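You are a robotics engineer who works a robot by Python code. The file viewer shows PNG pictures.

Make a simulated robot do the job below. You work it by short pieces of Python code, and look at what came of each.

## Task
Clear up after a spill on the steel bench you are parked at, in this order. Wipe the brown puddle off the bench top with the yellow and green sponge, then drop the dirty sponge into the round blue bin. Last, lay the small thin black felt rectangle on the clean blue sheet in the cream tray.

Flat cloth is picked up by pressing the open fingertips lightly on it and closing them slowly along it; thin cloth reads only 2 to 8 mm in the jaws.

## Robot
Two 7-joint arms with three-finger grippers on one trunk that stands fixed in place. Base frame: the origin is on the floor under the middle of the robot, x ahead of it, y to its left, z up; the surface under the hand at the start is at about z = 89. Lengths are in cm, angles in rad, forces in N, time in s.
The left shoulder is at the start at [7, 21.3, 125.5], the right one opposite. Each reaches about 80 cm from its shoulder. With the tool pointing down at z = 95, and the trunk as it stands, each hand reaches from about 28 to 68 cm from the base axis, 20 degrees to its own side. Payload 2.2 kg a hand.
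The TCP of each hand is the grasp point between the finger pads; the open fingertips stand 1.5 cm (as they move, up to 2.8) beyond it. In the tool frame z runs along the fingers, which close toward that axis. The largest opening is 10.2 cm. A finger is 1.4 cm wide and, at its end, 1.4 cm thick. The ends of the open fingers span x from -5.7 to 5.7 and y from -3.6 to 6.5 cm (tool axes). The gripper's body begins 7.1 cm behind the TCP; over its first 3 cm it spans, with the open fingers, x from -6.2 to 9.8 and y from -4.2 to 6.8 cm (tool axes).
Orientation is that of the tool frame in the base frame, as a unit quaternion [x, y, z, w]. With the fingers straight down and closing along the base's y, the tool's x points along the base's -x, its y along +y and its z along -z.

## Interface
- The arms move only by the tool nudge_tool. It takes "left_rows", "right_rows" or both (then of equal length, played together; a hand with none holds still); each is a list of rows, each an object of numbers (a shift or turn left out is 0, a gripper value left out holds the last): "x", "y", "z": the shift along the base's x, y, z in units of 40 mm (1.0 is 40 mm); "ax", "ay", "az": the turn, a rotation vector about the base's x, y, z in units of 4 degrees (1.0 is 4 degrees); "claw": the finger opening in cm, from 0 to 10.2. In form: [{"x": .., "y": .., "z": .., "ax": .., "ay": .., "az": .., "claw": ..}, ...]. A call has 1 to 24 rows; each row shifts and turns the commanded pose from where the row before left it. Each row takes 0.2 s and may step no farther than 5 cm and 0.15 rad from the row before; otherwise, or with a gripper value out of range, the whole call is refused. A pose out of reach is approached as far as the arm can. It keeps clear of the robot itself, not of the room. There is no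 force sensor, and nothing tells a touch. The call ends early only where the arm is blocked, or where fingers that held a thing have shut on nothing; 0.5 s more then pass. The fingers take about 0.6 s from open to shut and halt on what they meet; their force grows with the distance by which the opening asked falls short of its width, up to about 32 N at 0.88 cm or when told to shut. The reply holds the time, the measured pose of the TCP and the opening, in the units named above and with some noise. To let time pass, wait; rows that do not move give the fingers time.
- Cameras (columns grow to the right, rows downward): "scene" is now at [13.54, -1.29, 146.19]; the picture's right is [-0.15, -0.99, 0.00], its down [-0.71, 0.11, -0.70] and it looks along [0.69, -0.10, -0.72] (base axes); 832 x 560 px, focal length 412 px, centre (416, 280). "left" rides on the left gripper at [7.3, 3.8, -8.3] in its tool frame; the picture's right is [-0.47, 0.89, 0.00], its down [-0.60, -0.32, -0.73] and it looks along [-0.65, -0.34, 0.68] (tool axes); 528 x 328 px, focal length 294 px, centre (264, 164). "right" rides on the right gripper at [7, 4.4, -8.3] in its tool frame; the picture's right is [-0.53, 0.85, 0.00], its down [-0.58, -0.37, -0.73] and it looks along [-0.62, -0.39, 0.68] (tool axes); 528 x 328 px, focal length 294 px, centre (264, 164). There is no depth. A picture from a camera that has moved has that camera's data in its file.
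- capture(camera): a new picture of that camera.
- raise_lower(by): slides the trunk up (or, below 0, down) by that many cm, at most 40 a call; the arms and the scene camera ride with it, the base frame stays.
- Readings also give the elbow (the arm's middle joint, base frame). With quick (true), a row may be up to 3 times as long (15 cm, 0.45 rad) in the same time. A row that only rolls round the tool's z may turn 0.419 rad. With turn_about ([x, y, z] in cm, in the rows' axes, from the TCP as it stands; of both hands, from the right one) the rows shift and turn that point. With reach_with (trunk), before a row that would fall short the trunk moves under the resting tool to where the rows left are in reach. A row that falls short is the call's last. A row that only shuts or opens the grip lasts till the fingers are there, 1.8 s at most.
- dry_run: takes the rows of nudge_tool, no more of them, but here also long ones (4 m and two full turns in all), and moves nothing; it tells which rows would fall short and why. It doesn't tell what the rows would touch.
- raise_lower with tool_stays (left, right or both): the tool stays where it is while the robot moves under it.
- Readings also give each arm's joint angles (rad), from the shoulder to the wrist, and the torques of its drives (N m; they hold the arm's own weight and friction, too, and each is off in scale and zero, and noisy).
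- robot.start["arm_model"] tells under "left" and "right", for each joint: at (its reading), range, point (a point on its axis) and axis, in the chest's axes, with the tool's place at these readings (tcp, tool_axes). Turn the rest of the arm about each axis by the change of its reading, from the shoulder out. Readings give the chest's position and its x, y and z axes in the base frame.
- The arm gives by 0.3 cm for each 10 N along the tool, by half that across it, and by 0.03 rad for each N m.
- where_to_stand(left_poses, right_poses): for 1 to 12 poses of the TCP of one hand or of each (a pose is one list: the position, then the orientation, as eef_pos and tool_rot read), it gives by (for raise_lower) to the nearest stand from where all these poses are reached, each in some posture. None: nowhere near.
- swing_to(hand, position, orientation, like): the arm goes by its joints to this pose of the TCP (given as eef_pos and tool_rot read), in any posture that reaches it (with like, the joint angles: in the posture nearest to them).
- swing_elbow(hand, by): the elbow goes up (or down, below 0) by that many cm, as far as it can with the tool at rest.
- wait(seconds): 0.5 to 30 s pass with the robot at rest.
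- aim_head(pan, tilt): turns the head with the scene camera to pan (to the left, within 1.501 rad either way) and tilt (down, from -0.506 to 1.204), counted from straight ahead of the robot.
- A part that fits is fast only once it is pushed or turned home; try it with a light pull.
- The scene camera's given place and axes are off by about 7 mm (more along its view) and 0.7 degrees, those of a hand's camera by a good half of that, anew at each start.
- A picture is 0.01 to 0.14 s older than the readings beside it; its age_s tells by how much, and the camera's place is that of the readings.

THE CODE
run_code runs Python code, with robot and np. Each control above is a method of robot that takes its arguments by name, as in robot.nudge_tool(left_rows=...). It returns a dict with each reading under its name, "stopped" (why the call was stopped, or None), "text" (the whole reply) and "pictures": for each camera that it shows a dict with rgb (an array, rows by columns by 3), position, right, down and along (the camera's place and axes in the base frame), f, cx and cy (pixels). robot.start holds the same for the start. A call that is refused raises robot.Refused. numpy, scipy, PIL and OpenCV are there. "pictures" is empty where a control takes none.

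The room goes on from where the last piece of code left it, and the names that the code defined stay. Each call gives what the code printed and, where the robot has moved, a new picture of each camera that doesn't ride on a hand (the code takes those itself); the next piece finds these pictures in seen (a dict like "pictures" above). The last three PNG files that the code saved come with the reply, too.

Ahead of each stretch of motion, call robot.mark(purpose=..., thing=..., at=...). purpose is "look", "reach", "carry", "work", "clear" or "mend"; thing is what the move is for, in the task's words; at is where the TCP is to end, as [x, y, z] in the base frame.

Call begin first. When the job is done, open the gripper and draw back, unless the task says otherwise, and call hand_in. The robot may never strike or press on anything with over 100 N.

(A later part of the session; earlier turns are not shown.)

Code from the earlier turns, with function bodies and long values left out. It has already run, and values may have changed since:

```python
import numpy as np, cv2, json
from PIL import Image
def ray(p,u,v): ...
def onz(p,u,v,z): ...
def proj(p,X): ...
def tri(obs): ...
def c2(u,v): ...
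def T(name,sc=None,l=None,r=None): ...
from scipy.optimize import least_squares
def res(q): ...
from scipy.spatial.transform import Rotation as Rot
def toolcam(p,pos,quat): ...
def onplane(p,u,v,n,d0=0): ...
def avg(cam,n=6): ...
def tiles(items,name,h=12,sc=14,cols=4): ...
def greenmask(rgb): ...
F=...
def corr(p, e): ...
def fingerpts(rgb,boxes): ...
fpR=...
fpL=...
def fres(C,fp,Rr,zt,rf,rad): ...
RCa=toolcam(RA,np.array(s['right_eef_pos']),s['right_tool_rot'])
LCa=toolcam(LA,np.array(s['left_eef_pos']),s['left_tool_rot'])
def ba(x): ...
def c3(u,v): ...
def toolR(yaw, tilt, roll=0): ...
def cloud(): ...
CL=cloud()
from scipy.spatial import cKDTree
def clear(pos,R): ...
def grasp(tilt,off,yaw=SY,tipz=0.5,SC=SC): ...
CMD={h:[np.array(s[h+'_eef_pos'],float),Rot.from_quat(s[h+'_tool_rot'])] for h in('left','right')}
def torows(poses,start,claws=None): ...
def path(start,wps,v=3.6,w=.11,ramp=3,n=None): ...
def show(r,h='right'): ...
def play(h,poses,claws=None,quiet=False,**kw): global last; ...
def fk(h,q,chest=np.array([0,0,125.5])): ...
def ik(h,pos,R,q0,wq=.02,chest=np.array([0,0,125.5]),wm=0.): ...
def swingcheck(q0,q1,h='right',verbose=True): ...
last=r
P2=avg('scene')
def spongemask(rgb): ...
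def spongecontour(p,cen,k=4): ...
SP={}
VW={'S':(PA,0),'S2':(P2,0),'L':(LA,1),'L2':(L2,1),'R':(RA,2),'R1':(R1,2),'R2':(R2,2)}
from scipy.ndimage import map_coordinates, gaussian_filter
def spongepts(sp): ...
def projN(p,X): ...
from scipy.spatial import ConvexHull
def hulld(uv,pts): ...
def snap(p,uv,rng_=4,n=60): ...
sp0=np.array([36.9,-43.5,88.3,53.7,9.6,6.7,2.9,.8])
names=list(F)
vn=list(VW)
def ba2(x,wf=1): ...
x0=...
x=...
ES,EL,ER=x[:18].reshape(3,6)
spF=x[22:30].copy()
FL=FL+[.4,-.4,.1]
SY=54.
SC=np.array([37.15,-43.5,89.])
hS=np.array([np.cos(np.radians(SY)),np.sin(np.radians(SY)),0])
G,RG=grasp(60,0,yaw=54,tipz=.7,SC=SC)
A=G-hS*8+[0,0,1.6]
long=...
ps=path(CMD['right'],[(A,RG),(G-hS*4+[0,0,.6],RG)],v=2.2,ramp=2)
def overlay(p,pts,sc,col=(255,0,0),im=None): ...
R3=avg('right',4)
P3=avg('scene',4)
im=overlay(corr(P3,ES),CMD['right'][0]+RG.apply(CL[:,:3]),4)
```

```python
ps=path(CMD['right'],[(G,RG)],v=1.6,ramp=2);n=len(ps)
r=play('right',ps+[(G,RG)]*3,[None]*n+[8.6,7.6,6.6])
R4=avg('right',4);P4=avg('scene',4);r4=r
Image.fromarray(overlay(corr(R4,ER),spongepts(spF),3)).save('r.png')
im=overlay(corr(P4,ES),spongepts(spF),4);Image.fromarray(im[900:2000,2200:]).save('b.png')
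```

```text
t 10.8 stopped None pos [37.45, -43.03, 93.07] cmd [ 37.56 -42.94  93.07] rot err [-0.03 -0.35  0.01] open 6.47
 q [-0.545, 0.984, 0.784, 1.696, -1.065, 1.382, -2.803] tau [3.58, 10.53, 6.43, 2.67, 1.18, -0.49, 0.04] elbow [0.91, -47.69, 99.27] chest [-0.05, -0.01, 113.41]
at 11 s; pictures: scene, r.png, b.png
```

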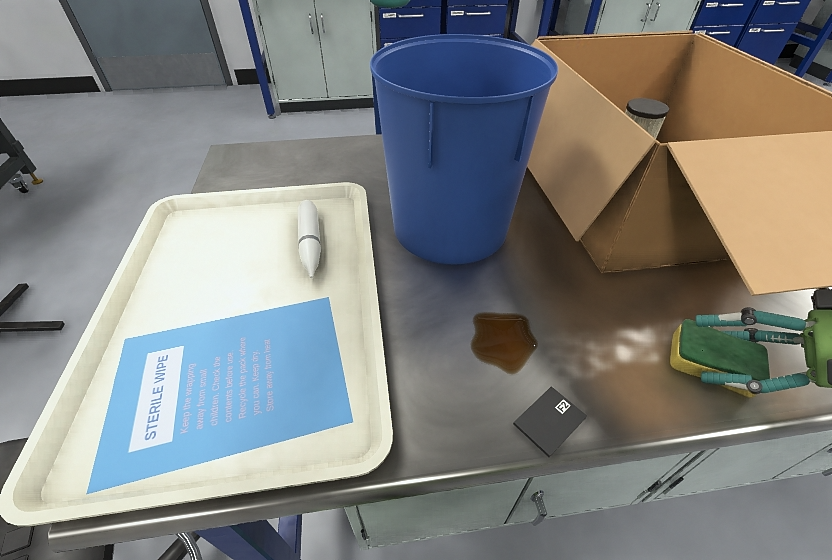

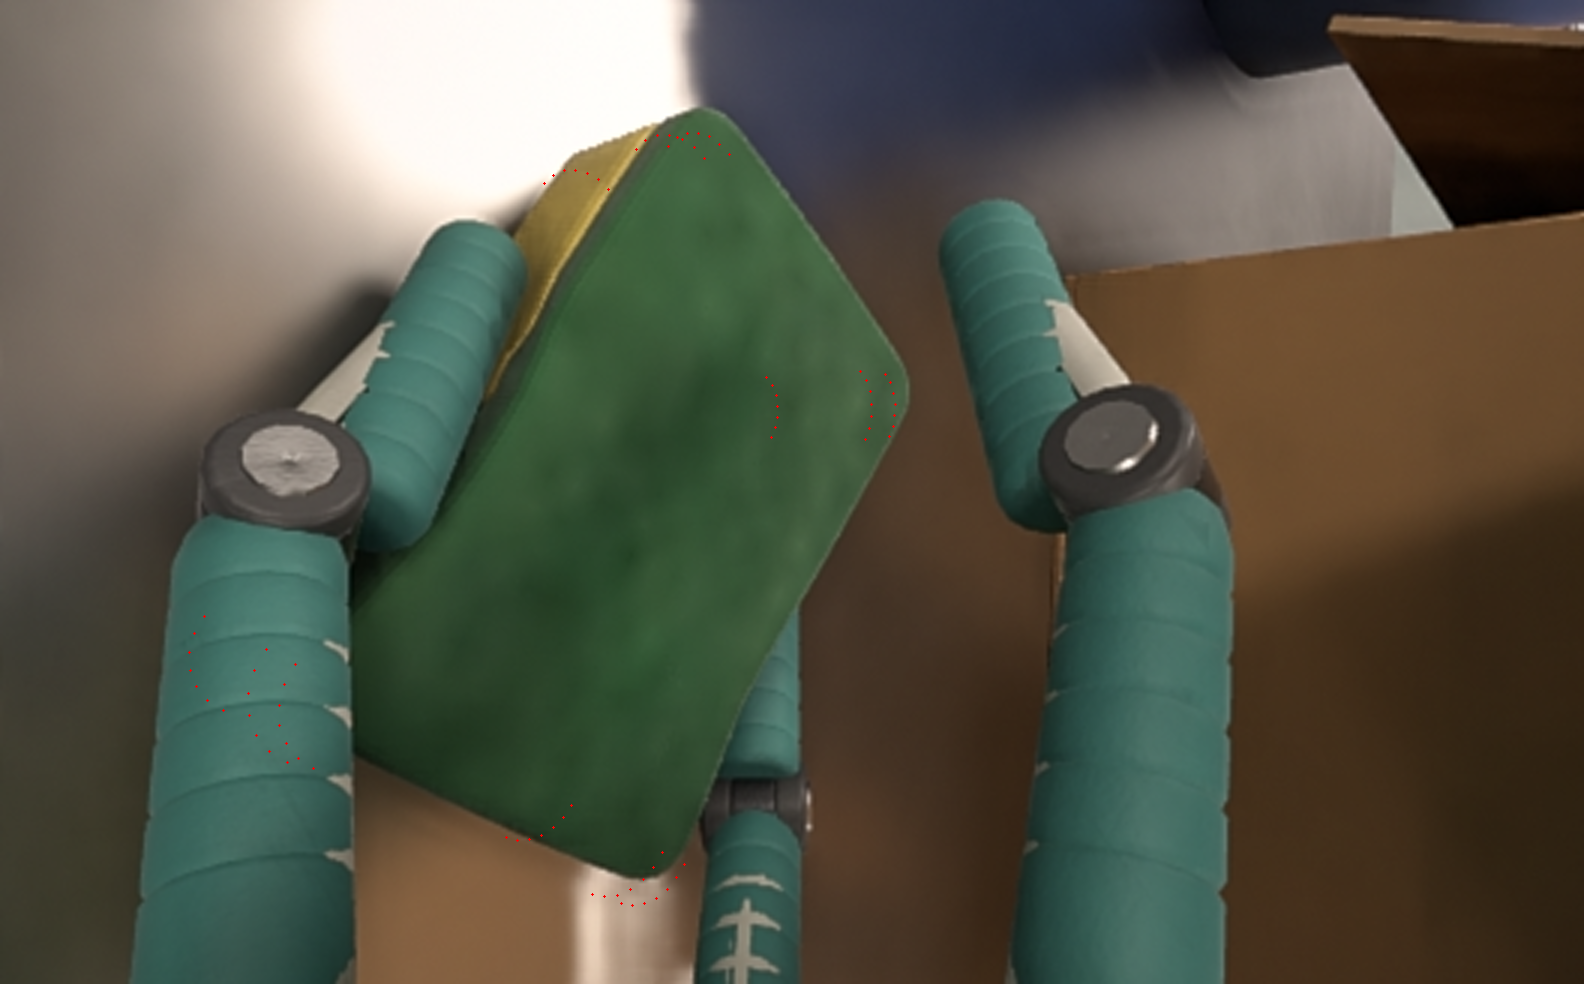

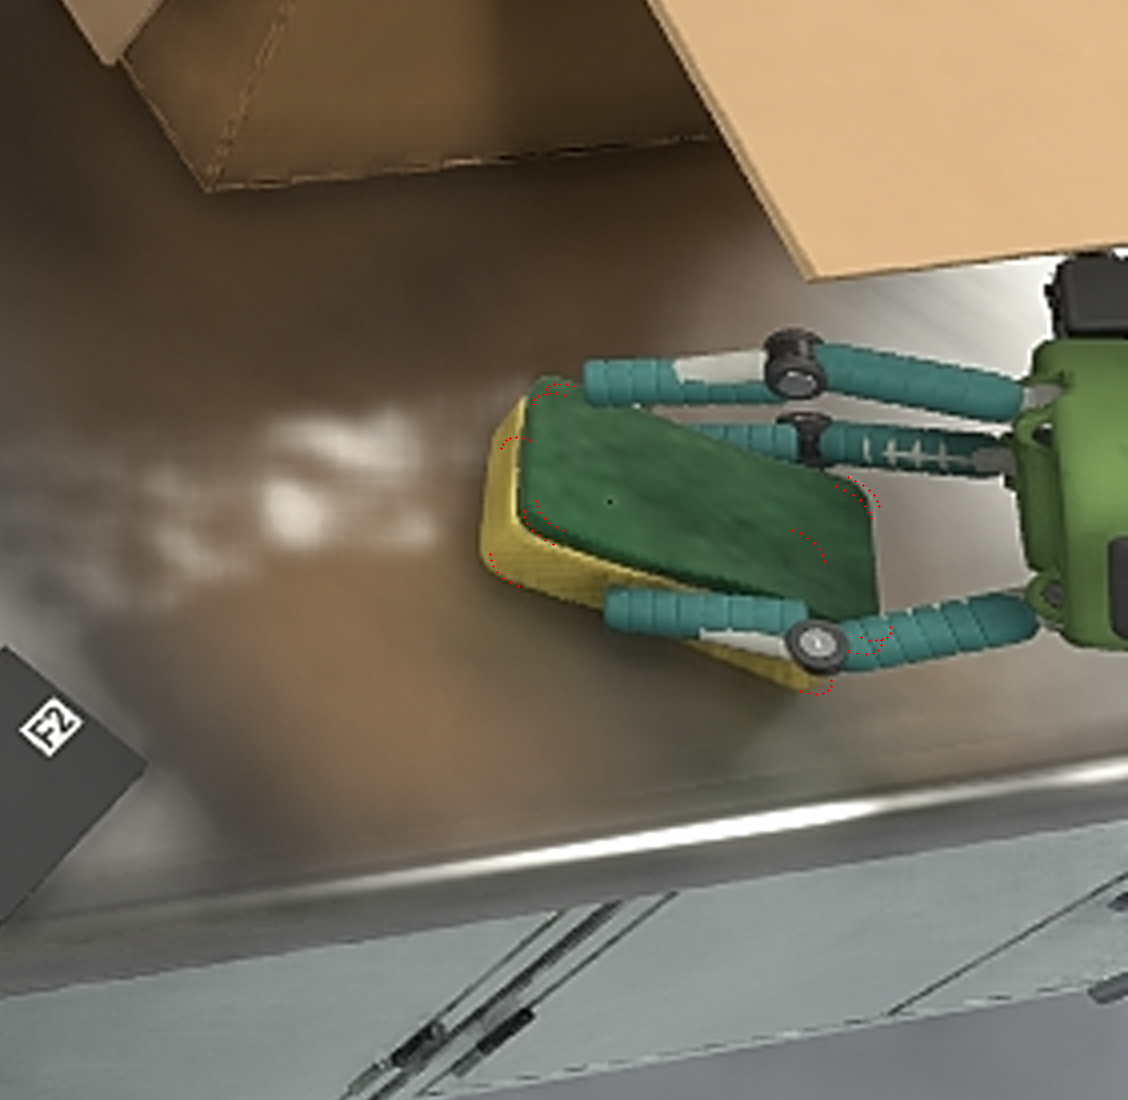

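```python
RCc=corr(RCa,ER)
def fitfinger(pts,a,init):
    def f(q):
        tt=np.linspace(5,20,601);C=RCc;c=q[0]*np.array([np.cos(np.radians(a)),np.sin(np.radians(a))])
        d=C['along']+np.outer((pts[:,0]-C['cx'])/C['f'],C['right'])+np.outer((pts[:,1]-C['cy'])/C['f'],C['down']);d/=np.linalg.norm(d,axis=1)[:,None]
        X=C['position']+d[:,None,:]*tt[None,:,None];rf=.3;rad=.67
        a1=np.linalg.norm(X[...,:2]-c,axis=2)-(rad-rf);a2=X[...,2]-(q[1]-rf)
        return (np.hypot(np.maximum(a1,0),np.maximum(a2,0))+np.minimum(np.maximum(a1,a2),0)-rf).min(1)
    r=least_squares(f,init);return r.x,round(float(np.std(r.fun)),3)
print('open',fitfinger(fpR[0],90,[5.7,1.5]),fitfinger(fpR[2],330,[5.7,1.5]))
print('now',fitfinger(np.array([(938,255),(955,216),(1000,199),(1035,215),(1055,275),(965,375),(990,475)])/3,90,[4,2.3]),fitfinger(np.array([(528,268),(505,230),(470,219),(435,232),(405,288),(490,385),(450,485)])/3,330,[4,2.3]))
print(robot.capture(camera='right').keys())
```

```text
open (array([5.7 , 1.33]), 0.028) (array([5.74, 1.38]), 0.036)
now (array([3.98, 2.35]), 0.027) (array([3.96, 2.42]), 0.014)
dict_keys(['stopped', 'text', 'taken', 'pictures'])
at 11 s; pictures: none, as the robot has not moved
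```

```python
r=play('right',[(G,RG)],[5.2])
R5=avg('right',4);P5=avg('scene',4)
Image.fromarray(overlay(corr(R5,ER),spongepts(spF),3)).save('r.png')
im=overlay(corr(P5,ES),spongepts(spF),4);Image.fromarray(im[900:2000,2200:]).save('b.png')
```

```text
t 11.4 stopped None pos [37.46, -43.03, 93.09] cmd [ 37.56 -42.94  93.07] rot err [0.03 0.33 0.01] open 5.17
 q [-0.545, 0.99, 0.782, 1.695, -1.065, 1.386, -2.794] tau [2.95, 11.54, 6.3, 2.4, 1.22, -0.4, 0.04] elbow [1.07, -47.95, 99.78] chest [-0.04, -0.01, 113.41]
at 11 s; pictures: scene, r.png, b.png
```

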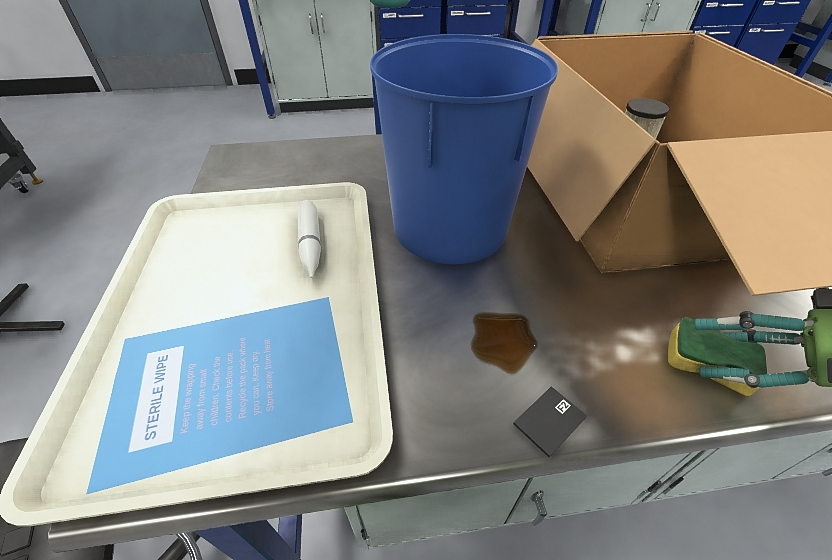

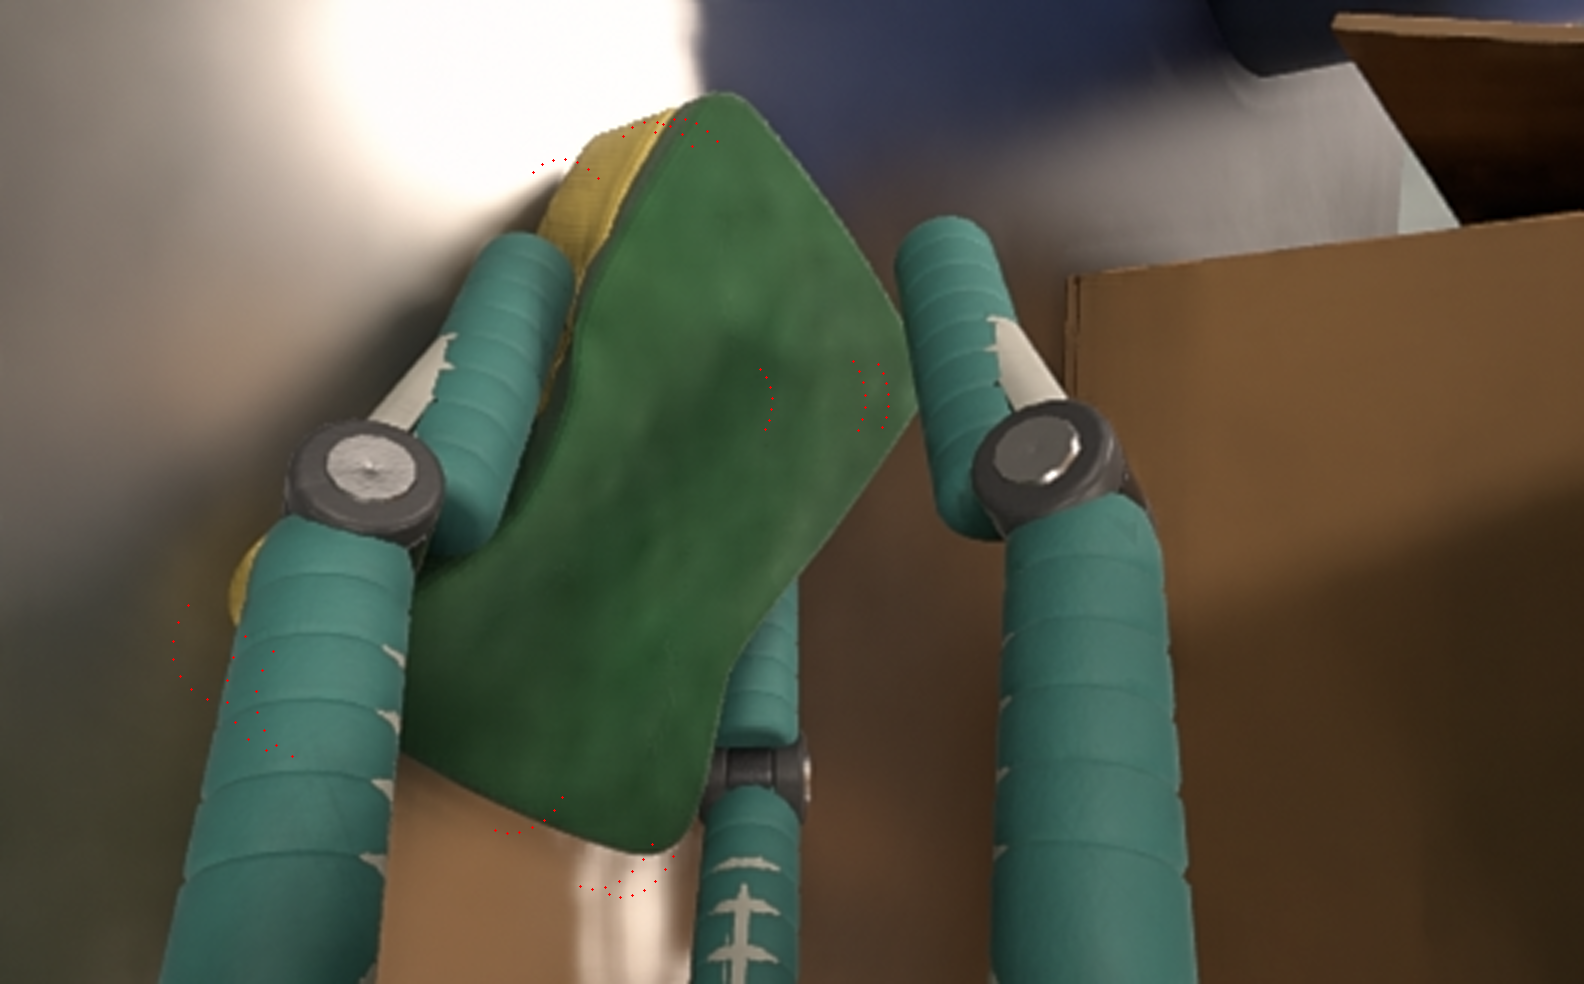

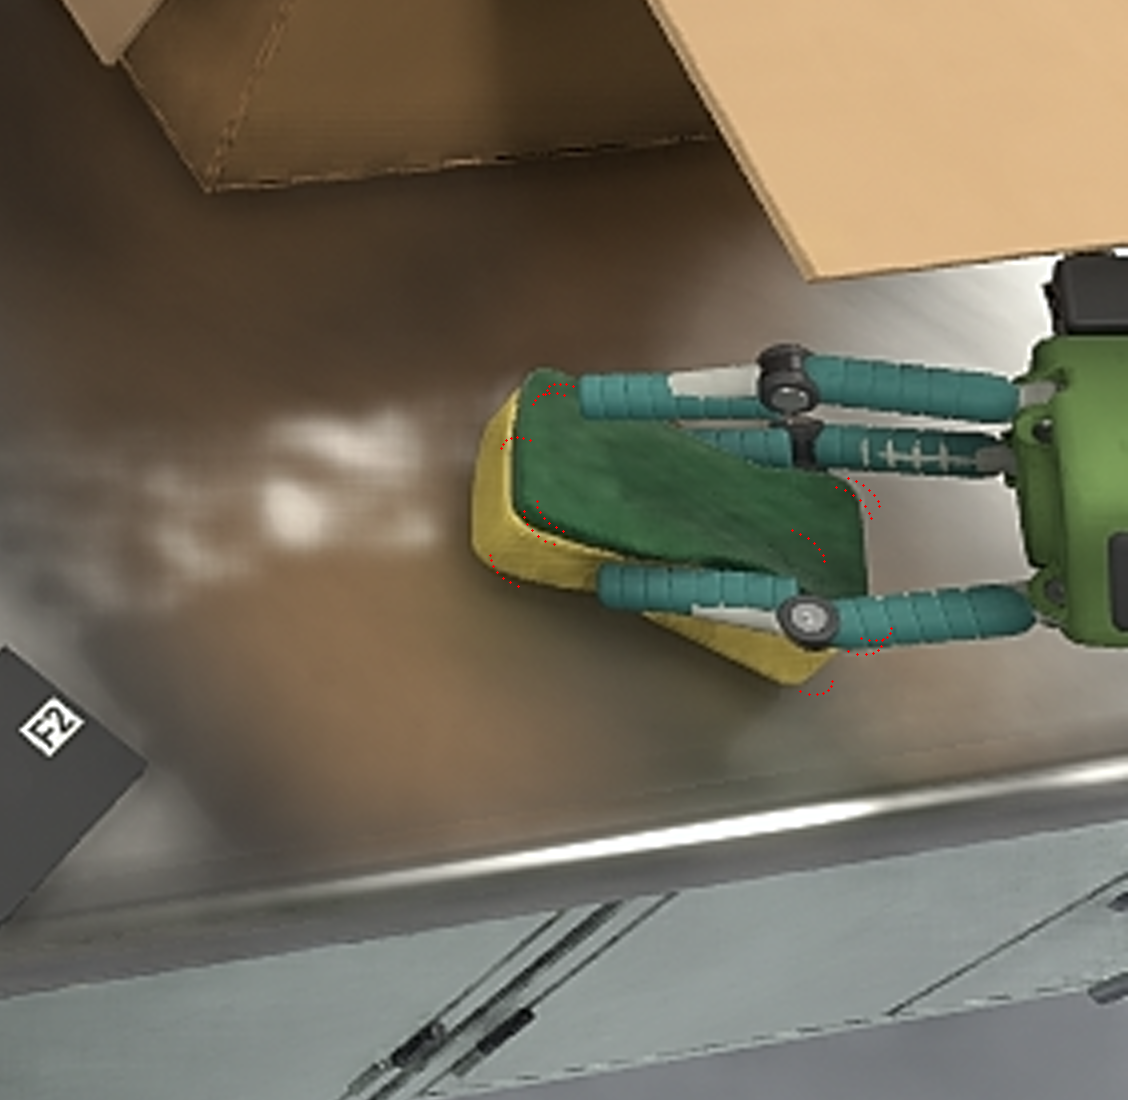

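```python
SPL=spongepts(np.array([0,0,-1.5,0,9.5,6.5,3.0,.88]))
def fitsponge(obs,init):
    def f(q):
        W=(Rot.from_euler('z',q[3],degrees=True)*Rot.from_euler('yx',q[4:6],degrees=True)).apply(SPL)+q[:3]
        return np.concatenate([hulld(projN(C,W),pts) for C,pts in obs]+[(q-init)/[3,3,3,10,10,10]])
    r=least_squares(f,init,loss='soft_l1');q=r.x
    W=(Rot.from_euler('z',q[3],degrees=True)*Rot.from_euler('yx',q[4:6],degrees=True)).apply(SPL)+q[:3]
    return q,W,np.std(r.fun)
hp=np.array([(560,190),(592,137),(635,120),(690,101),(722,92),(750,107),(820,205),(890,305),(912,418),(695,815),(680,845),(650,854),(600,842),(520,810),(440,772),(228,597),(240,560)])/3
sp_=(np.array([(471,540),(475,480),(484,432),(505,404),(545,369),(485,565),(515,577),(790,685),(750,667),(820,662),(866,570),(858,505),(835,477)])+[2200,900])/4
q,W,e=fitsponge([(corr(R5,ER),hp),(corr(P5,ES),sp_)],np.array([37.4,-43,90.9,54,0,0]));print(q,e,W[:,2].min())
for o in ([(corr(R5,ER),hp)],[(corr(P5,ES),sp_)]): print(fitsponge(o,np.array([37.4,-43,90.9,54,0,0]))[::2])
def topview(p,z=89.05,x0=25,x1=62,y0=-36,y1=2,k=25):
    xs=np.arange(x1,x0,-1/k);ys=np.arange(y1,y0,-1/k);X,Y=np.meshgrid(xs,ys,indexing='ij')
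    uv=projN(p,np.c_[X.ravel(),Y.ravel(),np.full(X.size,z)]).reshape(*X.shape,2).astype(np.float32)-.5
    im=cv2.remap(p['rgb'],uv[...,0],uv[...,1],cv2.INTER_CUBIC)
    for a in range(int(np.ceil(x0/5))*5,int(x1),5):
        for b in range(int(np.ceil(y0/5))*5,int(y1),5):
            c=(int((y1-b)*k),int((x1-a)*k));cv2.circle(im,c,2,(255,0,0),-1);cv2.putText(im,'%d,%d'%(a,b),(c[0]+3,c[1]-3),0,.35,(255,255,0),1)
    return im
Image.fromarray(topview(corr(P5,ES))).save('a.png')
```

```text
[ 37.71 -43.08  90.71  53.97  -3.95  -1.21] 1.035272820030721 88.88493962535571
(array([ 37.72, -43.1 ,  90.71,  54.14,  -4.67,  -0.75]), np.float64(1.0786629703807487))
(array([ 37.54, -42.81,  90.9 ,  53.18,  -1.3 ,   1.7 ]), np.float64(0.40705463103451994))
at 11 s; pictures: a.png
```

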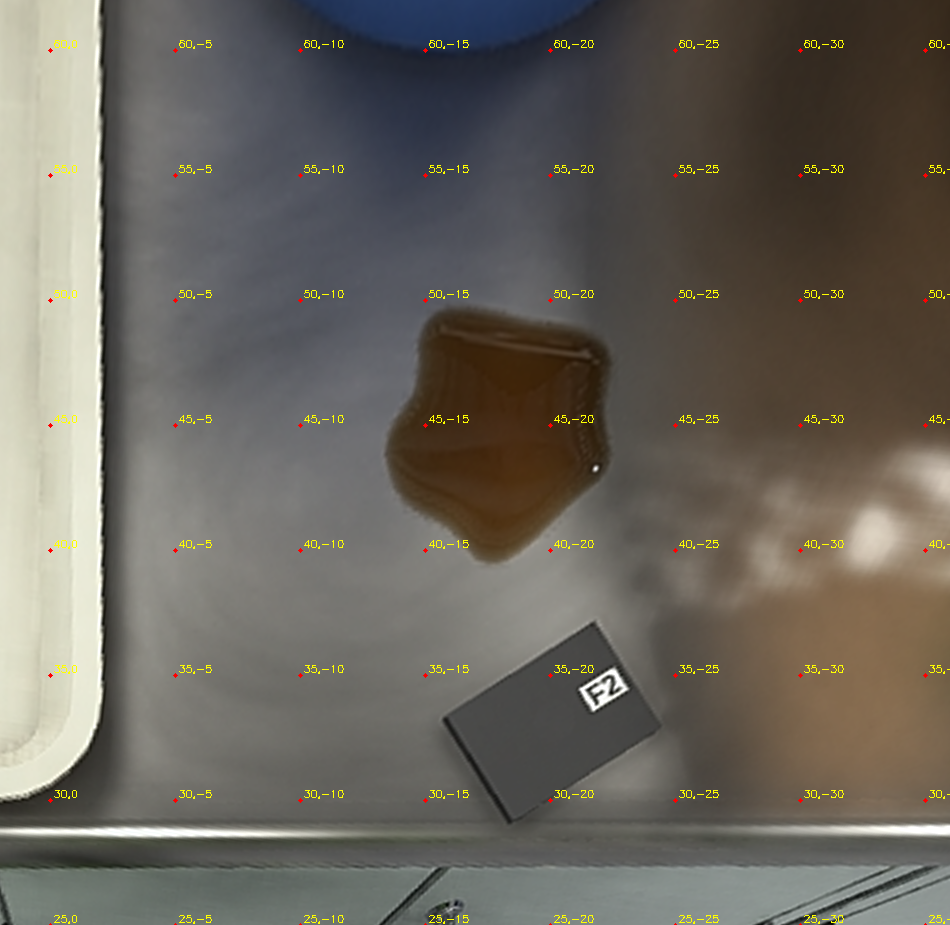

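```python
qn=np.array(last['right_joint angles'])
O=np.array([38.5,-30,95.5]);RO=toolR(32,58)
ps=path(CMD['right'],[([36.8,-40.5,94.6],toolR(49,60)),(O,RO)],v=2.4,ramp=2)
q=qn
for p_,R_ in ps:
    q,e=ik('right',p_,R_,q,wq=.3,wm=.05,chest=np.array([0,0,113.5]));print(p_,np.round(clear(p_,R_)[0],1),q,round(e,2),fk('right',q,np.array([0,0,113.5]))[2][3])
print(robot.dry_run(right_rows=torows(ps,CMD['right']))['text'])
qo=q
for cz in (125.5,131):
  ch=np.array([0,0,cz])
  for yaw in (5,18):
    q=qo
    for p_,R_ in [(O,RO),([44.5,-27,92.8],toolR(yaw,57)),([44.5,-18,92.8],toolR(yaw,57)),([44.5,-10,92.8],toolR(yaw,57))]:
        q,e=ik('right',np.array(p_),R_,q,wq=.3,wm=.1,chest=ch);print(cz,yaw,p_,np.round(clear(np.array(p_),R_)[0],1),q,round(e,2),fk('right',q,ch)[2][3])
print(robot.where_to_stand(right_poses=[[44.5,y,92.8]+toolR(12,57).as_quat().tolist() for y in(-27,-18,-10)]))
```

```text
[ 37.16 -42.04  93.79] 2.5 [-0.58  0.95  0.83  1.78 -1.1   1.36 -2.73] 0.0 [  0.01 -47.11  99.21]
[ 36.8  -40.11  94.67] 1.9 [-0.62  0.89  0.89  1.93 -1.16  1.29 -2.6 ] 0.0 [ -1.5  -46.24  98.49]
[ 36.83 -38.06  95.  ] 1.6 [-0.65  0.85  0.9   2.06 -1.24  1.21 -2.47] 0.0 [ -2.55 -45.54  97.99]
[ 36.97 -35.9   95.24] 1.5 [-0.67  0.83  0.89  2.18 -1.33  1.14 -2.33] 0.0 [ -3.31 -45.01  97.65]
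[ 37.34 -33.64  95.41] 1.9 [-0.68  0.81  0.86  2.3  -1.46  1.07 -2.16] 0.0 [ -3.6  -44.72  97.42]
[ 38.01 -31.25  95.49] 2.0 [-0.66  0.82  0.79  2.4  -1.63  1.01 -1.97] 0.0 [ -3.14 -44.73  97.14]
[ 38.5 -30.   95.5] 2.4 [-0.63  0.83  0.74  2.45 -1.74  0.99 -1.85] 0.0 [ -2.52 -44.87  96.97]
every row is in reach
125.5 5 [ 38.5 -30.   95.5] 2.4 [-0.65  0.67  0.43  2.23 -1.83  0.79 -2.2 ] 0.0 [ -4.78 -40.93 105.63]
125.5 5 [44.5, -27, 92.8] 6.3 [-0.32  0.08  0.24  2.27 -2.75  1.   -1.82] 0.01 [  0.28 -24.31  96.11]
125.5 5 [44.5, -18, 92.8] 14.7 [-0.31 -0.4   0.23  2.29 -2.86  1.01 -2.22] 1.78 [  1.03 -10.14  97.98]
125.5 5 [44.5, -10, 92.8] 22.5 [-0.42 -0.4   0.05  2.23 -2.86  0.83 -2.21] 5.35 [-1.65 -9.68 98.9 ]
125.5 18 [ 38.5 -30.   95.5] 2.4 [-0.65  0.67  0.43  2.23 -1.83  0.79 -2.2 ] 0.0 [ -4.78 -40.93 105.63]
125.5 18 [44.5, -27, 92.8] 3.5 [-0.34  0.35  0.23  2.2  -2.43  0.94 -1.9 ] 0.01 [  0.21 -32.33  98.1 ]
125.5 18 [44.5, -18, 92.8] 11.5 [-0.3   0.12  0.02  2.28 -2.77  1.01 -1.83] 0.0 [  0.8  -25.11  96.09]
125.5 18 [44.5, -10, 92.8] 19.0 [-0.33 -0.4   0.06  2.25 -2.86  1.04 -2.3 ] 1.58 [ 0.71 -9.71 98.24]
131 5 [ 38.5 -30.   95.5] 2.4 [-0.61  0.59  0.33  2.08 -1.8   0.73 -2.4 ] 0.01 [ -4.72 -38.97 109.33]
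131 5 [44.5, -27, 92.8] 6.3 [-0.33 -0.03  0.28  2.1  -2.69  0.85 -2.04] 0.01 [ -0.17 -21.14 101.56]
131 5 [44.5, -18, 92.8] 14.7 [-0.34 -0.4   0.22  2.13 -2.86  0.83 -2.25] 0.51 [  0.33 -10.13 103.65]
131 5 [44.5, -10, 92.8] 22.5 [-0.42 -0.4   0.05  2.05 -2.86  0.65 -2.25] 3.87 [ -1.72  -9.69 104.42]
131 18 [ 38.5 -30.   95.5] 2.4 [-0.61  0.59  0.33  2.08 -1.8   0.73 -2.4 ] 0.01 [ -4.72 -38.97 109.33]
131 18 [44.5, -27, 92.8] 3.5 [-0.35  0.26  0.22  2.04 -2.38  0.82 -2.1 ] 0.01 [ -0.32 -29.68 102.81]
131 18 [44.5, -18, 92.8] 11.5 [-0.34  0.02  0.06  2.11 -2.7   0.85 -2.04] 0.0 [ -0.35 -22.26 101.62]
131 18 [44.5, -10, 92.8] 19.0 [-0.35 -0.4   0.06  2.09 -2.86  0.87 -2.34] 0.17 [  0.1   -9.71 103.88]
{'stopped': None, 'text': 'by: 10.0', 'by': 10.0, 'pictures': {}}
at 11 s; pictures: scene
```

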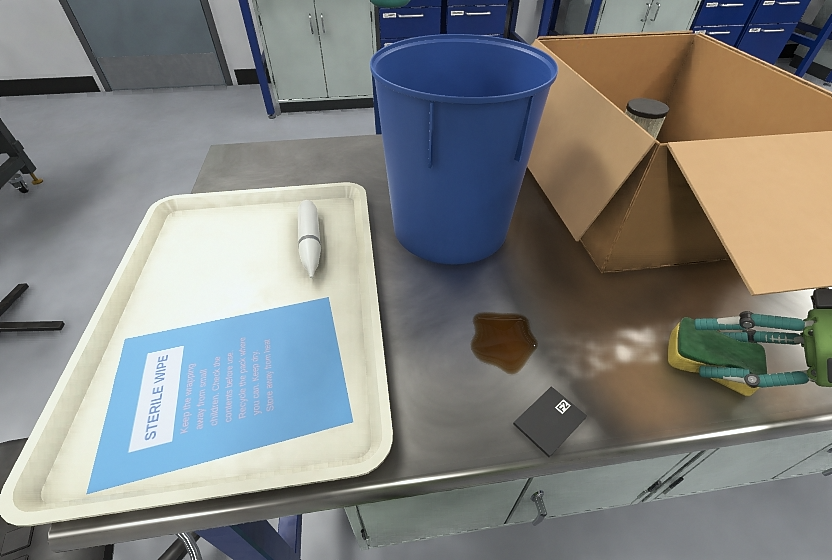

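```python
O=np.array([37.8,-30,95.5]);RO=toolR(33,58)
ps=path(CMD['right'],[([36.2,-41,94.4],toolR(50,60)),(O,RO)],v=2.4,ramp=2)
print([round(clear(p_,R_)[0],1) for p_,R_ in ps]);d=robot.dry_run(right_rows=torows(ps,CMD['right']))['text'];print(d)
if d.startswith('every'):
    robot.mark(purpose='carry',thing='sponge to the brown puddle',at=[44.5,-26,92.7])
    r=play('right',ps)
    R6=avg('right',4)
    Image.fromarray(R6['rgb']).resize((1584,984),Image.LANCZOS).save('r.png')
```

```text
[np.float64(2.8), np.float64(2.0), np.float64(1.6), np.float64(1.5), np.float64(2.3), np.float64(2.4), np.float64(2.8)]
every row is in reach
t 13.3 stopped None pos [37.79, -30.04, 95.61] cmd [ 37.8 -30.   95.5] rot err [0.01 0.06 0.2 ] open 5.13
 q [-0.737, 0.869, 0.794, 2.447, -1.677, 0.925, -1.885] tau [2.0, 6.44, 5.62, 3.03, 0.44, -1.25, 0.0] elbow [-3.54, -45.63, 98.77] chest [0.1, -0.1, 113.51]
at 13 s; pictures: scene, r.png
```

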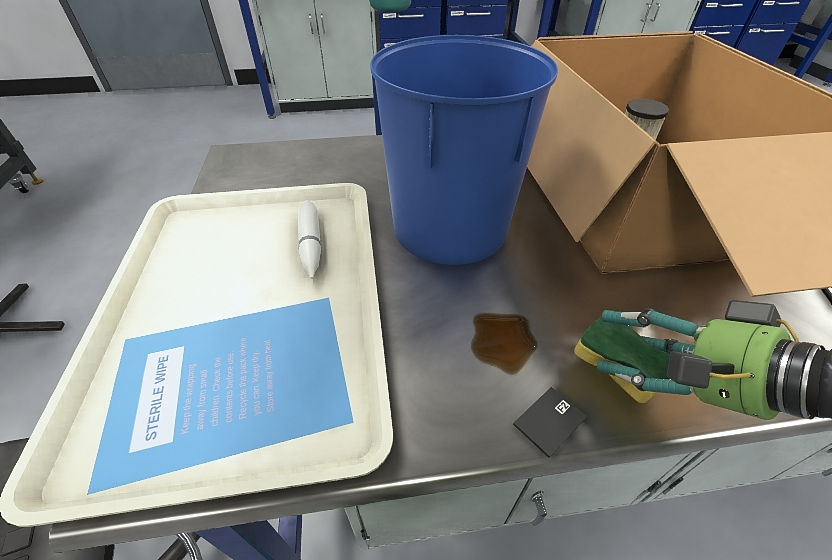

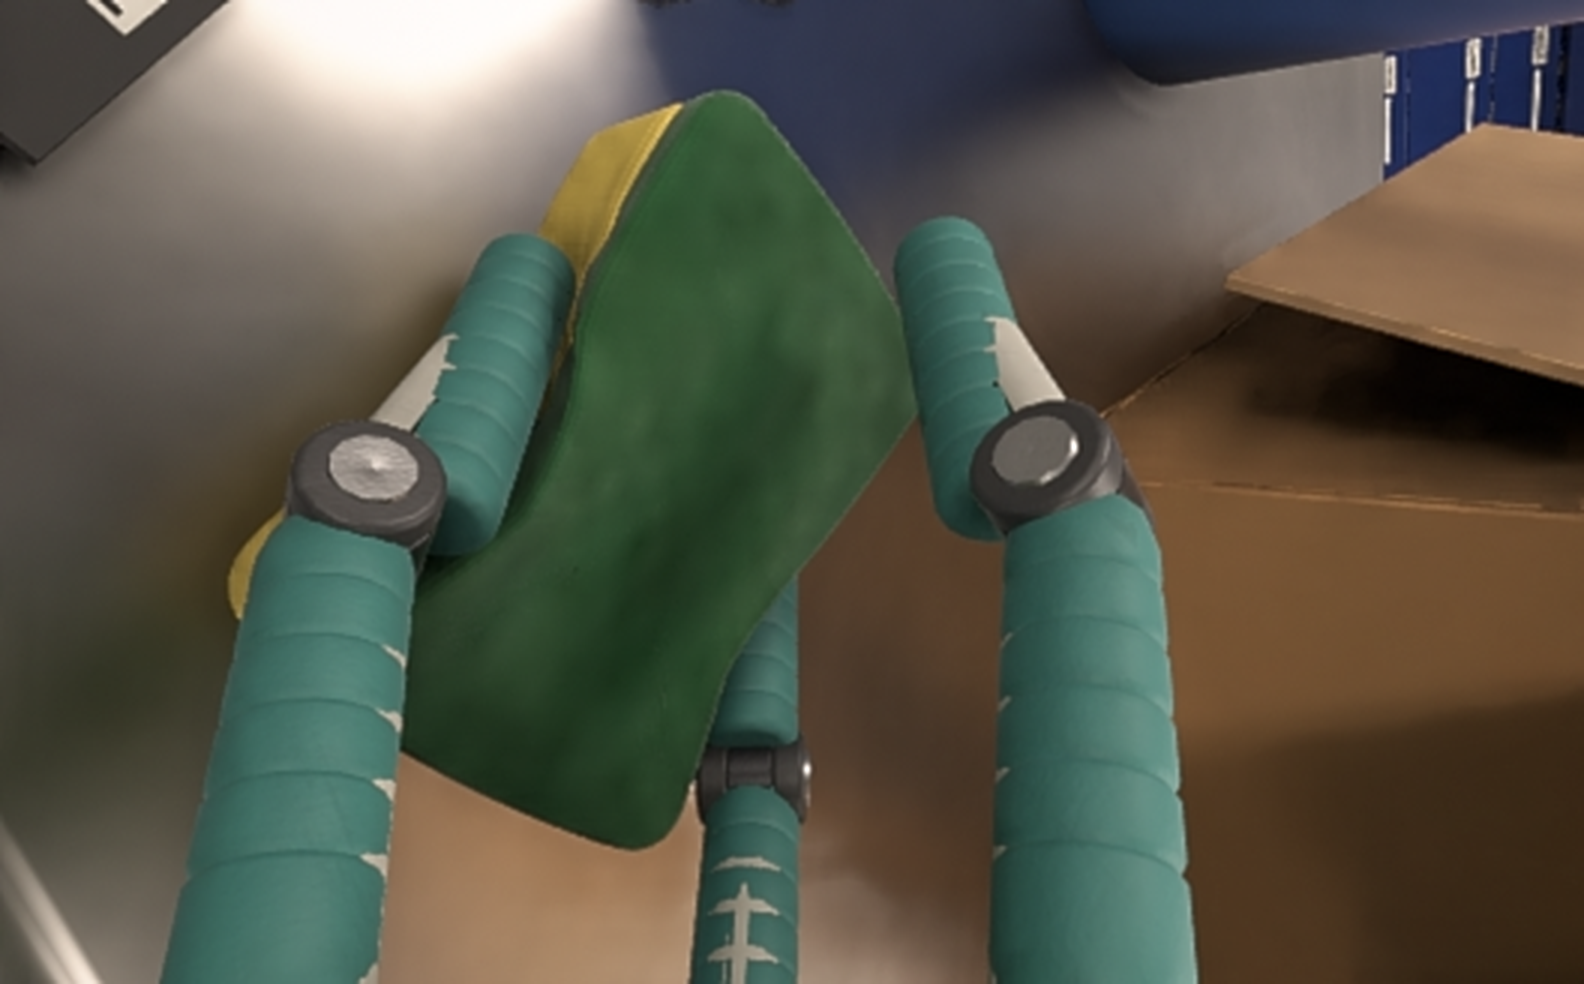

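```python
P6=avg('scene',4);L6=avg('left',4)
im=overlay(corr(P6,ES),O+RO.apply(CL[:,:3]),5);Image.fromarray(im[1300:2200,2800:]).save('b.png')
Image.fromarray(overlay(corr(L6,EL),O+RO.apply(CL[:,:3]),3)).save('l.png')
tiles([(P2,752.5,294.7),(P6,752.5,294.7),(P2,602.5,273),(P6,602.5,273),(P2,551.3,386.7),(P6,551.3,386.7),(P5,815,300),(P4,815,300)],'a.png',h=16,sc=12)
```

```text
at 13 s; pictures: b.png, l.png, a.png
```

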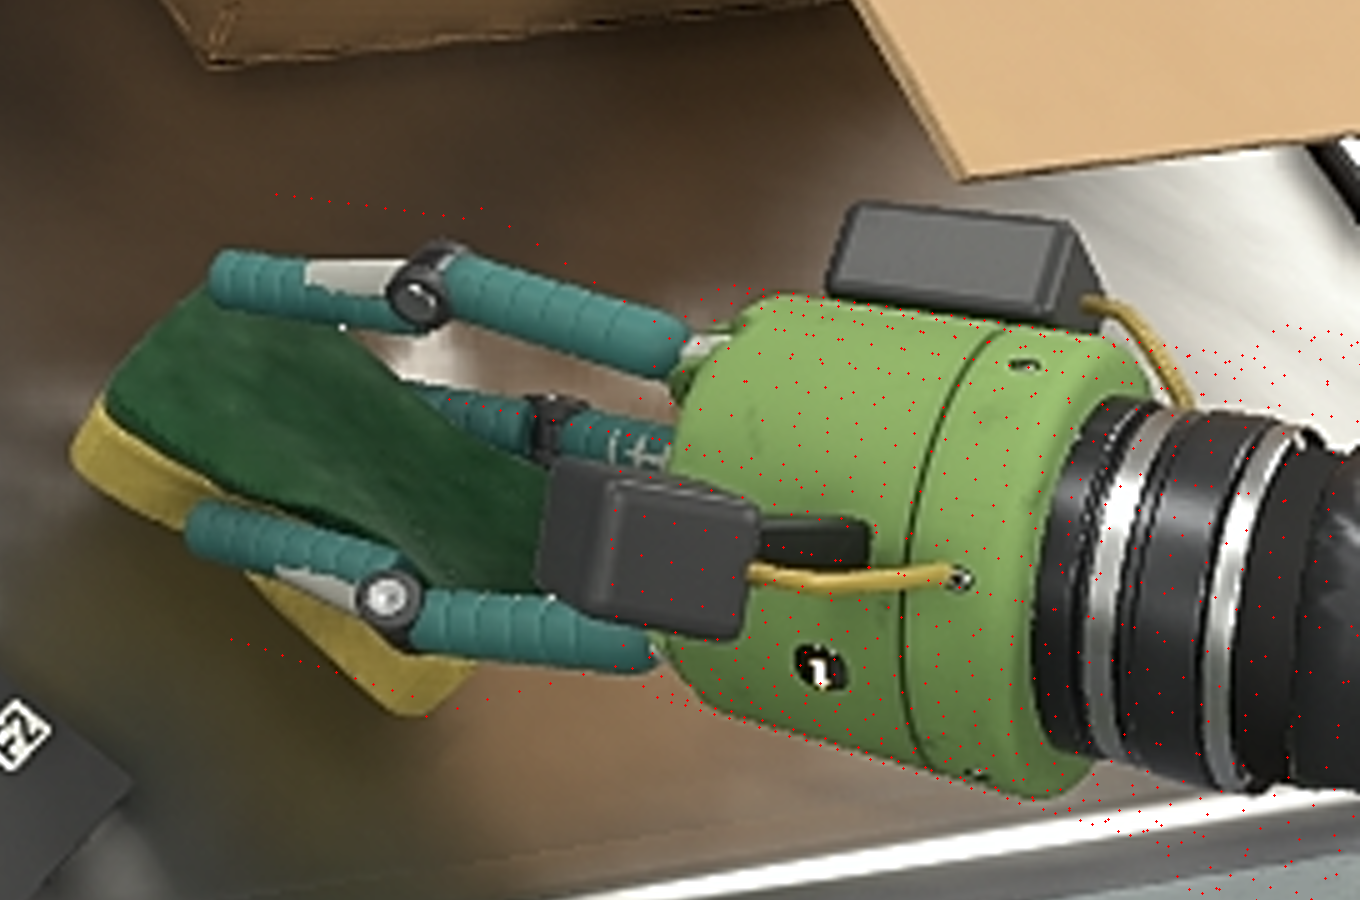

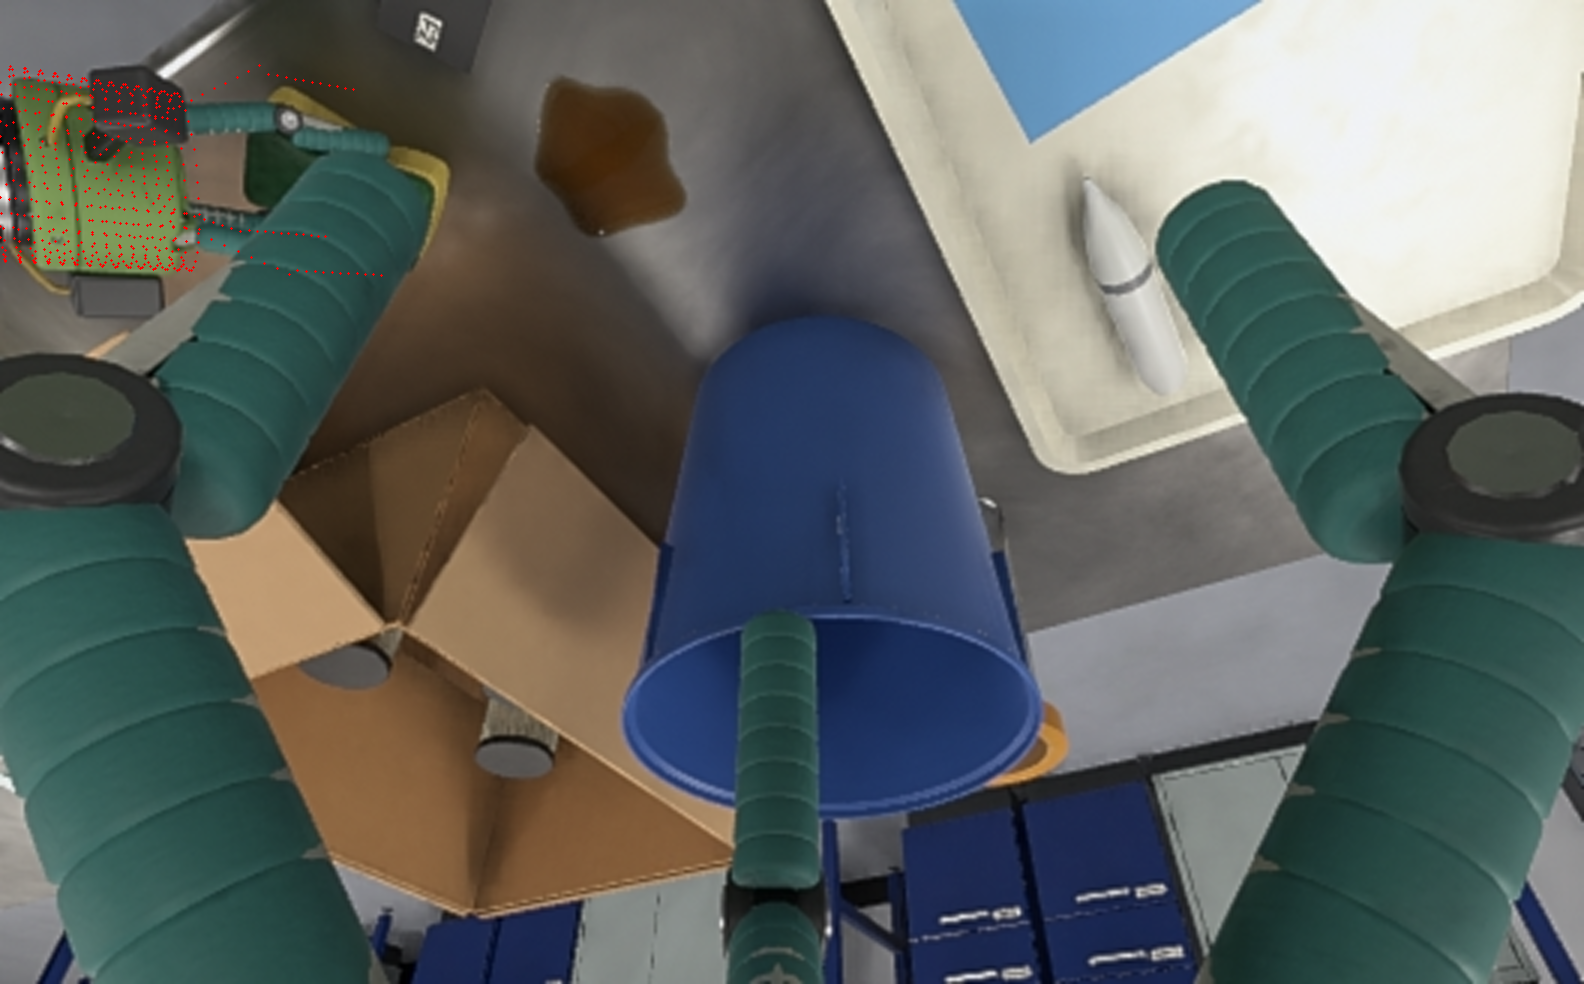

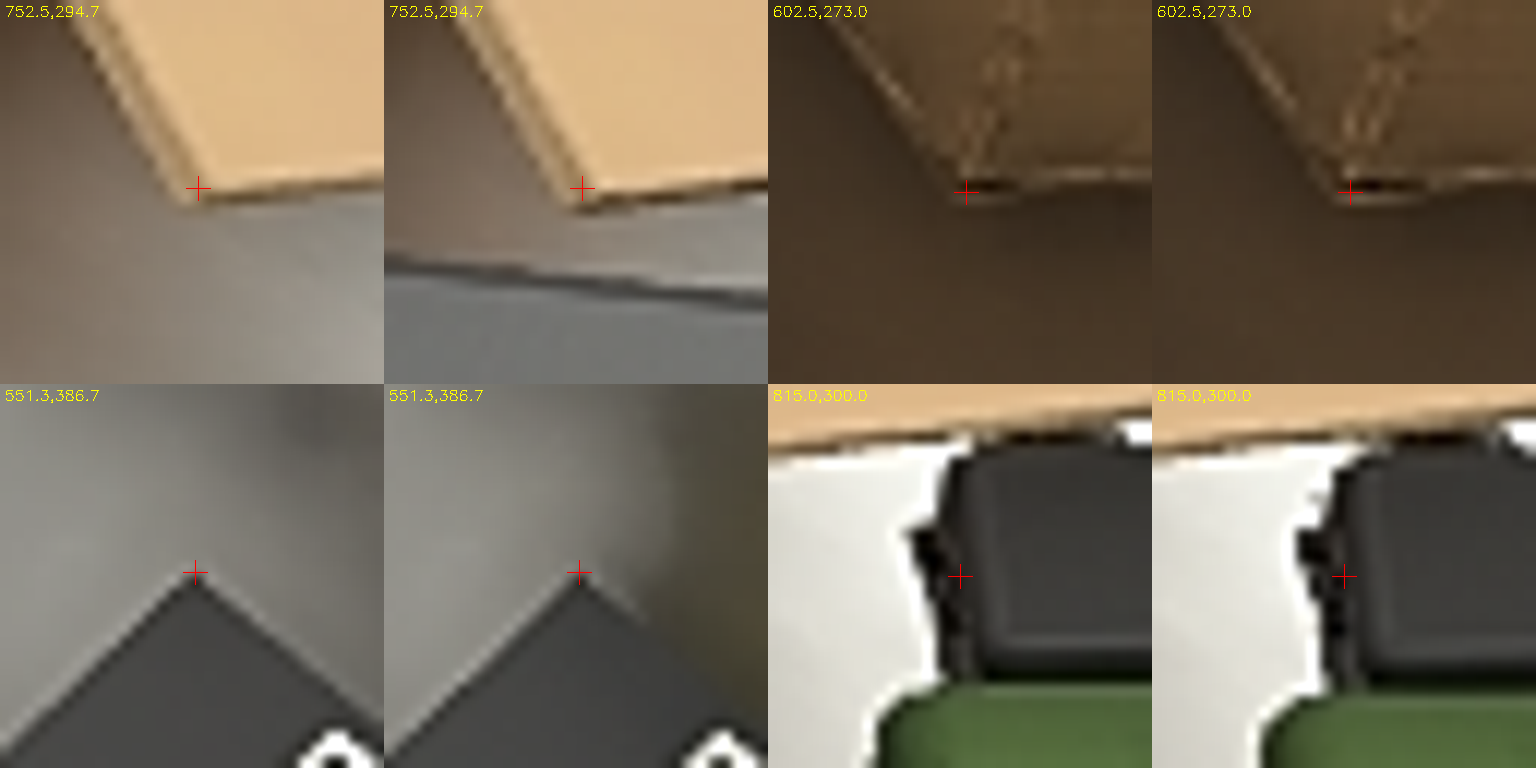

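```python
for a,b in [((862,203),(160,316)),((1066,222),(80,315)),((828,292),(160,278)),((1035,315),(80,277))]:
    X,e=tri([(corr(P6,ES),560+a[0]/5,260+a[1]/5),(corr(L6,EL),b[0]/3,b[1]/3)]);print(X,RO.inv().apply(X-O),e)
CL=cloud();k=(CL[:,2]<-15.5);CL[k,:2]*=4.0/4.8
ar=np.radians(150);er=np.array([np.cos(ar),np.sin(ar),0]);et=np.array([-np.sin(ar),np.cos(ar),0])
CL=np.vstack([CL,[np.r_[er*a+et*b+[0,0,z],0] for a in(5.3,6.3) for b in(-1.5,0,1.5) for z in np.arange(-9,-14,-.7)]])
print(clear(O,RO),clear(G,RG),[round(clear(p_,R_)[0],1) for p_,R_ in ps])
for cz in (125.5,129.5):
    ch=np.array([0,0,cz]);q=np.array(last['right_joint angles'])
    for p_,yaw in [(O,33),([42,-27,94.5],22),([44.5,-25.5,92.7],15),([44.5,-18,92.7],25),([44.5,-11,92.7],35),([46.5,-11,92.7],35),([46.5,-18,92.7],25),([46.5,-24,92.7],15)]:
        R_=toolR(yaw,57);q,e=ik('right',np.array(p_),R_,q,wq=.3,wm=.03,chest=ch);print(cz,yaw,p_,np.round(clear(np.array(p_),R_)[0],1),q,round(e,2),fk('right',q,ch)[2][3])
```

```text
[ 36.31 -36.74 103.56] [-4.84  4.23 -8.44] [array([ 1. , -0.5]), array([ 0.5, -0.4])]
[ 34.1  -38.24 105.25] [ -4.89   4.24 -11.6 ] [array([ 1. , -0.4]), array([ 0.5, -0.4])]
[ 35.1  -35.82 102.42] [-3.41  2.99 -8.28] [array([ 1.3, -0.6]), array([ 0.7, -0.5])]
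[ 32.99 -37.55 104.  ] [ -3.71   2.89 -11.41] [array([ 1.1, -0.5]), array([ 0.6, -0.4])]
(np.float64(0.7743863321117849), array([-4.71,  4.45, -9.7 ]), np.float64(2.9167251097597955)) (np.float64(0.6237525140131952), array([ -4.71,   4.45, -13.9 ]), np.float64(0.46208348754011297)) [np.float64(0.7), np.float64(0.9), np.float64(0.8), np.float64(0.7), np.float64(0.6), np.float64(0.5), np.float64(0.8)]
125.5 33 [ 37.8 -30.   95.5] 0.8 [-0.71  0.74  0.44  2.24 -1.8   0.74 -2.19] 0.0 [ -5.06 -42.52 107.52]
125.5 22 [42, -27, 94.5] 1.8 [-0.45  0.48  0.26  2.28 -2.31  0.9  -1.88] 0.01 [ -1.93 -35.92 100.49]
125.5 15 [44.5, -25.5, 92.7] 4.5 [-0.34  0.31  0.16  2.24 -2.57  0.93 -1.79] 0.0 [  0.04 -31.05  97.66]
125.5 25 [44.5, -18, 92.7] 10.2 [-0.29  0.29 -0.    2.25 -2.6   0.97 -1.85] 0.0 [  1.63 -29.96  96.96]
125.5 35 [44.5, -11, 92.7] 13.1 [-0.2   0.26 -0.16  2.21 -2.6   1.01 -1.9 ] 0.0 [  4.09 -28.71  96.26]
125.5 35 [46.5, -11, 92.7] 12.2 [-0.13  0.26 -0.17  2.15 -2.59  1.02 -1.91] 0.0 [  6.09 -28.54  96.09]
125.5 25 [46.5, -18, 92.7] 9.4 [-0.21  0.28 -0.01  2.19 -2.59  0.99 -1.85] 0.0 [  3.7  -29.61  96.54]
125.5 15 [46.5, -24, 92.7] 6.0 [-0.26  0.26  0.12  2.2  -2.63  0.97 -1.79] 0.0 [  2.29 -29.48  96.7 ]
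129.5 33 [ 37.8 -30.   95.5] 0.8 [-0.67  0.68  0.35  2.14 -1.79  0.7  -2.33] 0.01 [ -5.04 -41.02 109.87]
129.5 22 [42, -27, 94.5] 1.8 [-0.45  0.4   0.23  2.17 -2.29  0.83 -2.03] 0.01 [ -2.47 -33.69 103.51]
129.5 15 [44.5, -25.5, 92.7] 4.5 [-0.36  0.23  0.17  2.12 -2.54  0.84 -1.95] 0.0 [ -0.55 -28.61 101.08]
129.5 25 [44.5, -18, 92.7] 10.2 [-0.31  0.21  0.02  2.13 -2.56  0.87 -2.01] 0.0 [  0.62 -27.65 100.56]
129.5 35 [44.5, -11, 92.7] 13.1 [-0.24  0.19 -0.13  2.1  -2.56  0.92 -2.06] 0.0 [  2.71 -26.65  99.98]
129.5 35 [46.5, -11, 92.7] 12.2 [-0.17  0.19 -0.13  2.04 -2.55  0.93 -2.06] 0.0 [  4.73 -26.53  99.74]
129.5 25 [46.5, -18, 92.7] 9.4 [-0.24  0.2   0.01  2.07 -2.56  0.89 -2.01] 0.0 [  2.66 -27.42 100.14]
129.5 15 [46.5, -24, 92.7] 6.0 [-0.28  0.18  0.14  2.08 -2.6   0.87 -1.95] 0.0 [  1.55 -27.15 100.27]
at 13 s; pictures: none, as the robot has not moved
```

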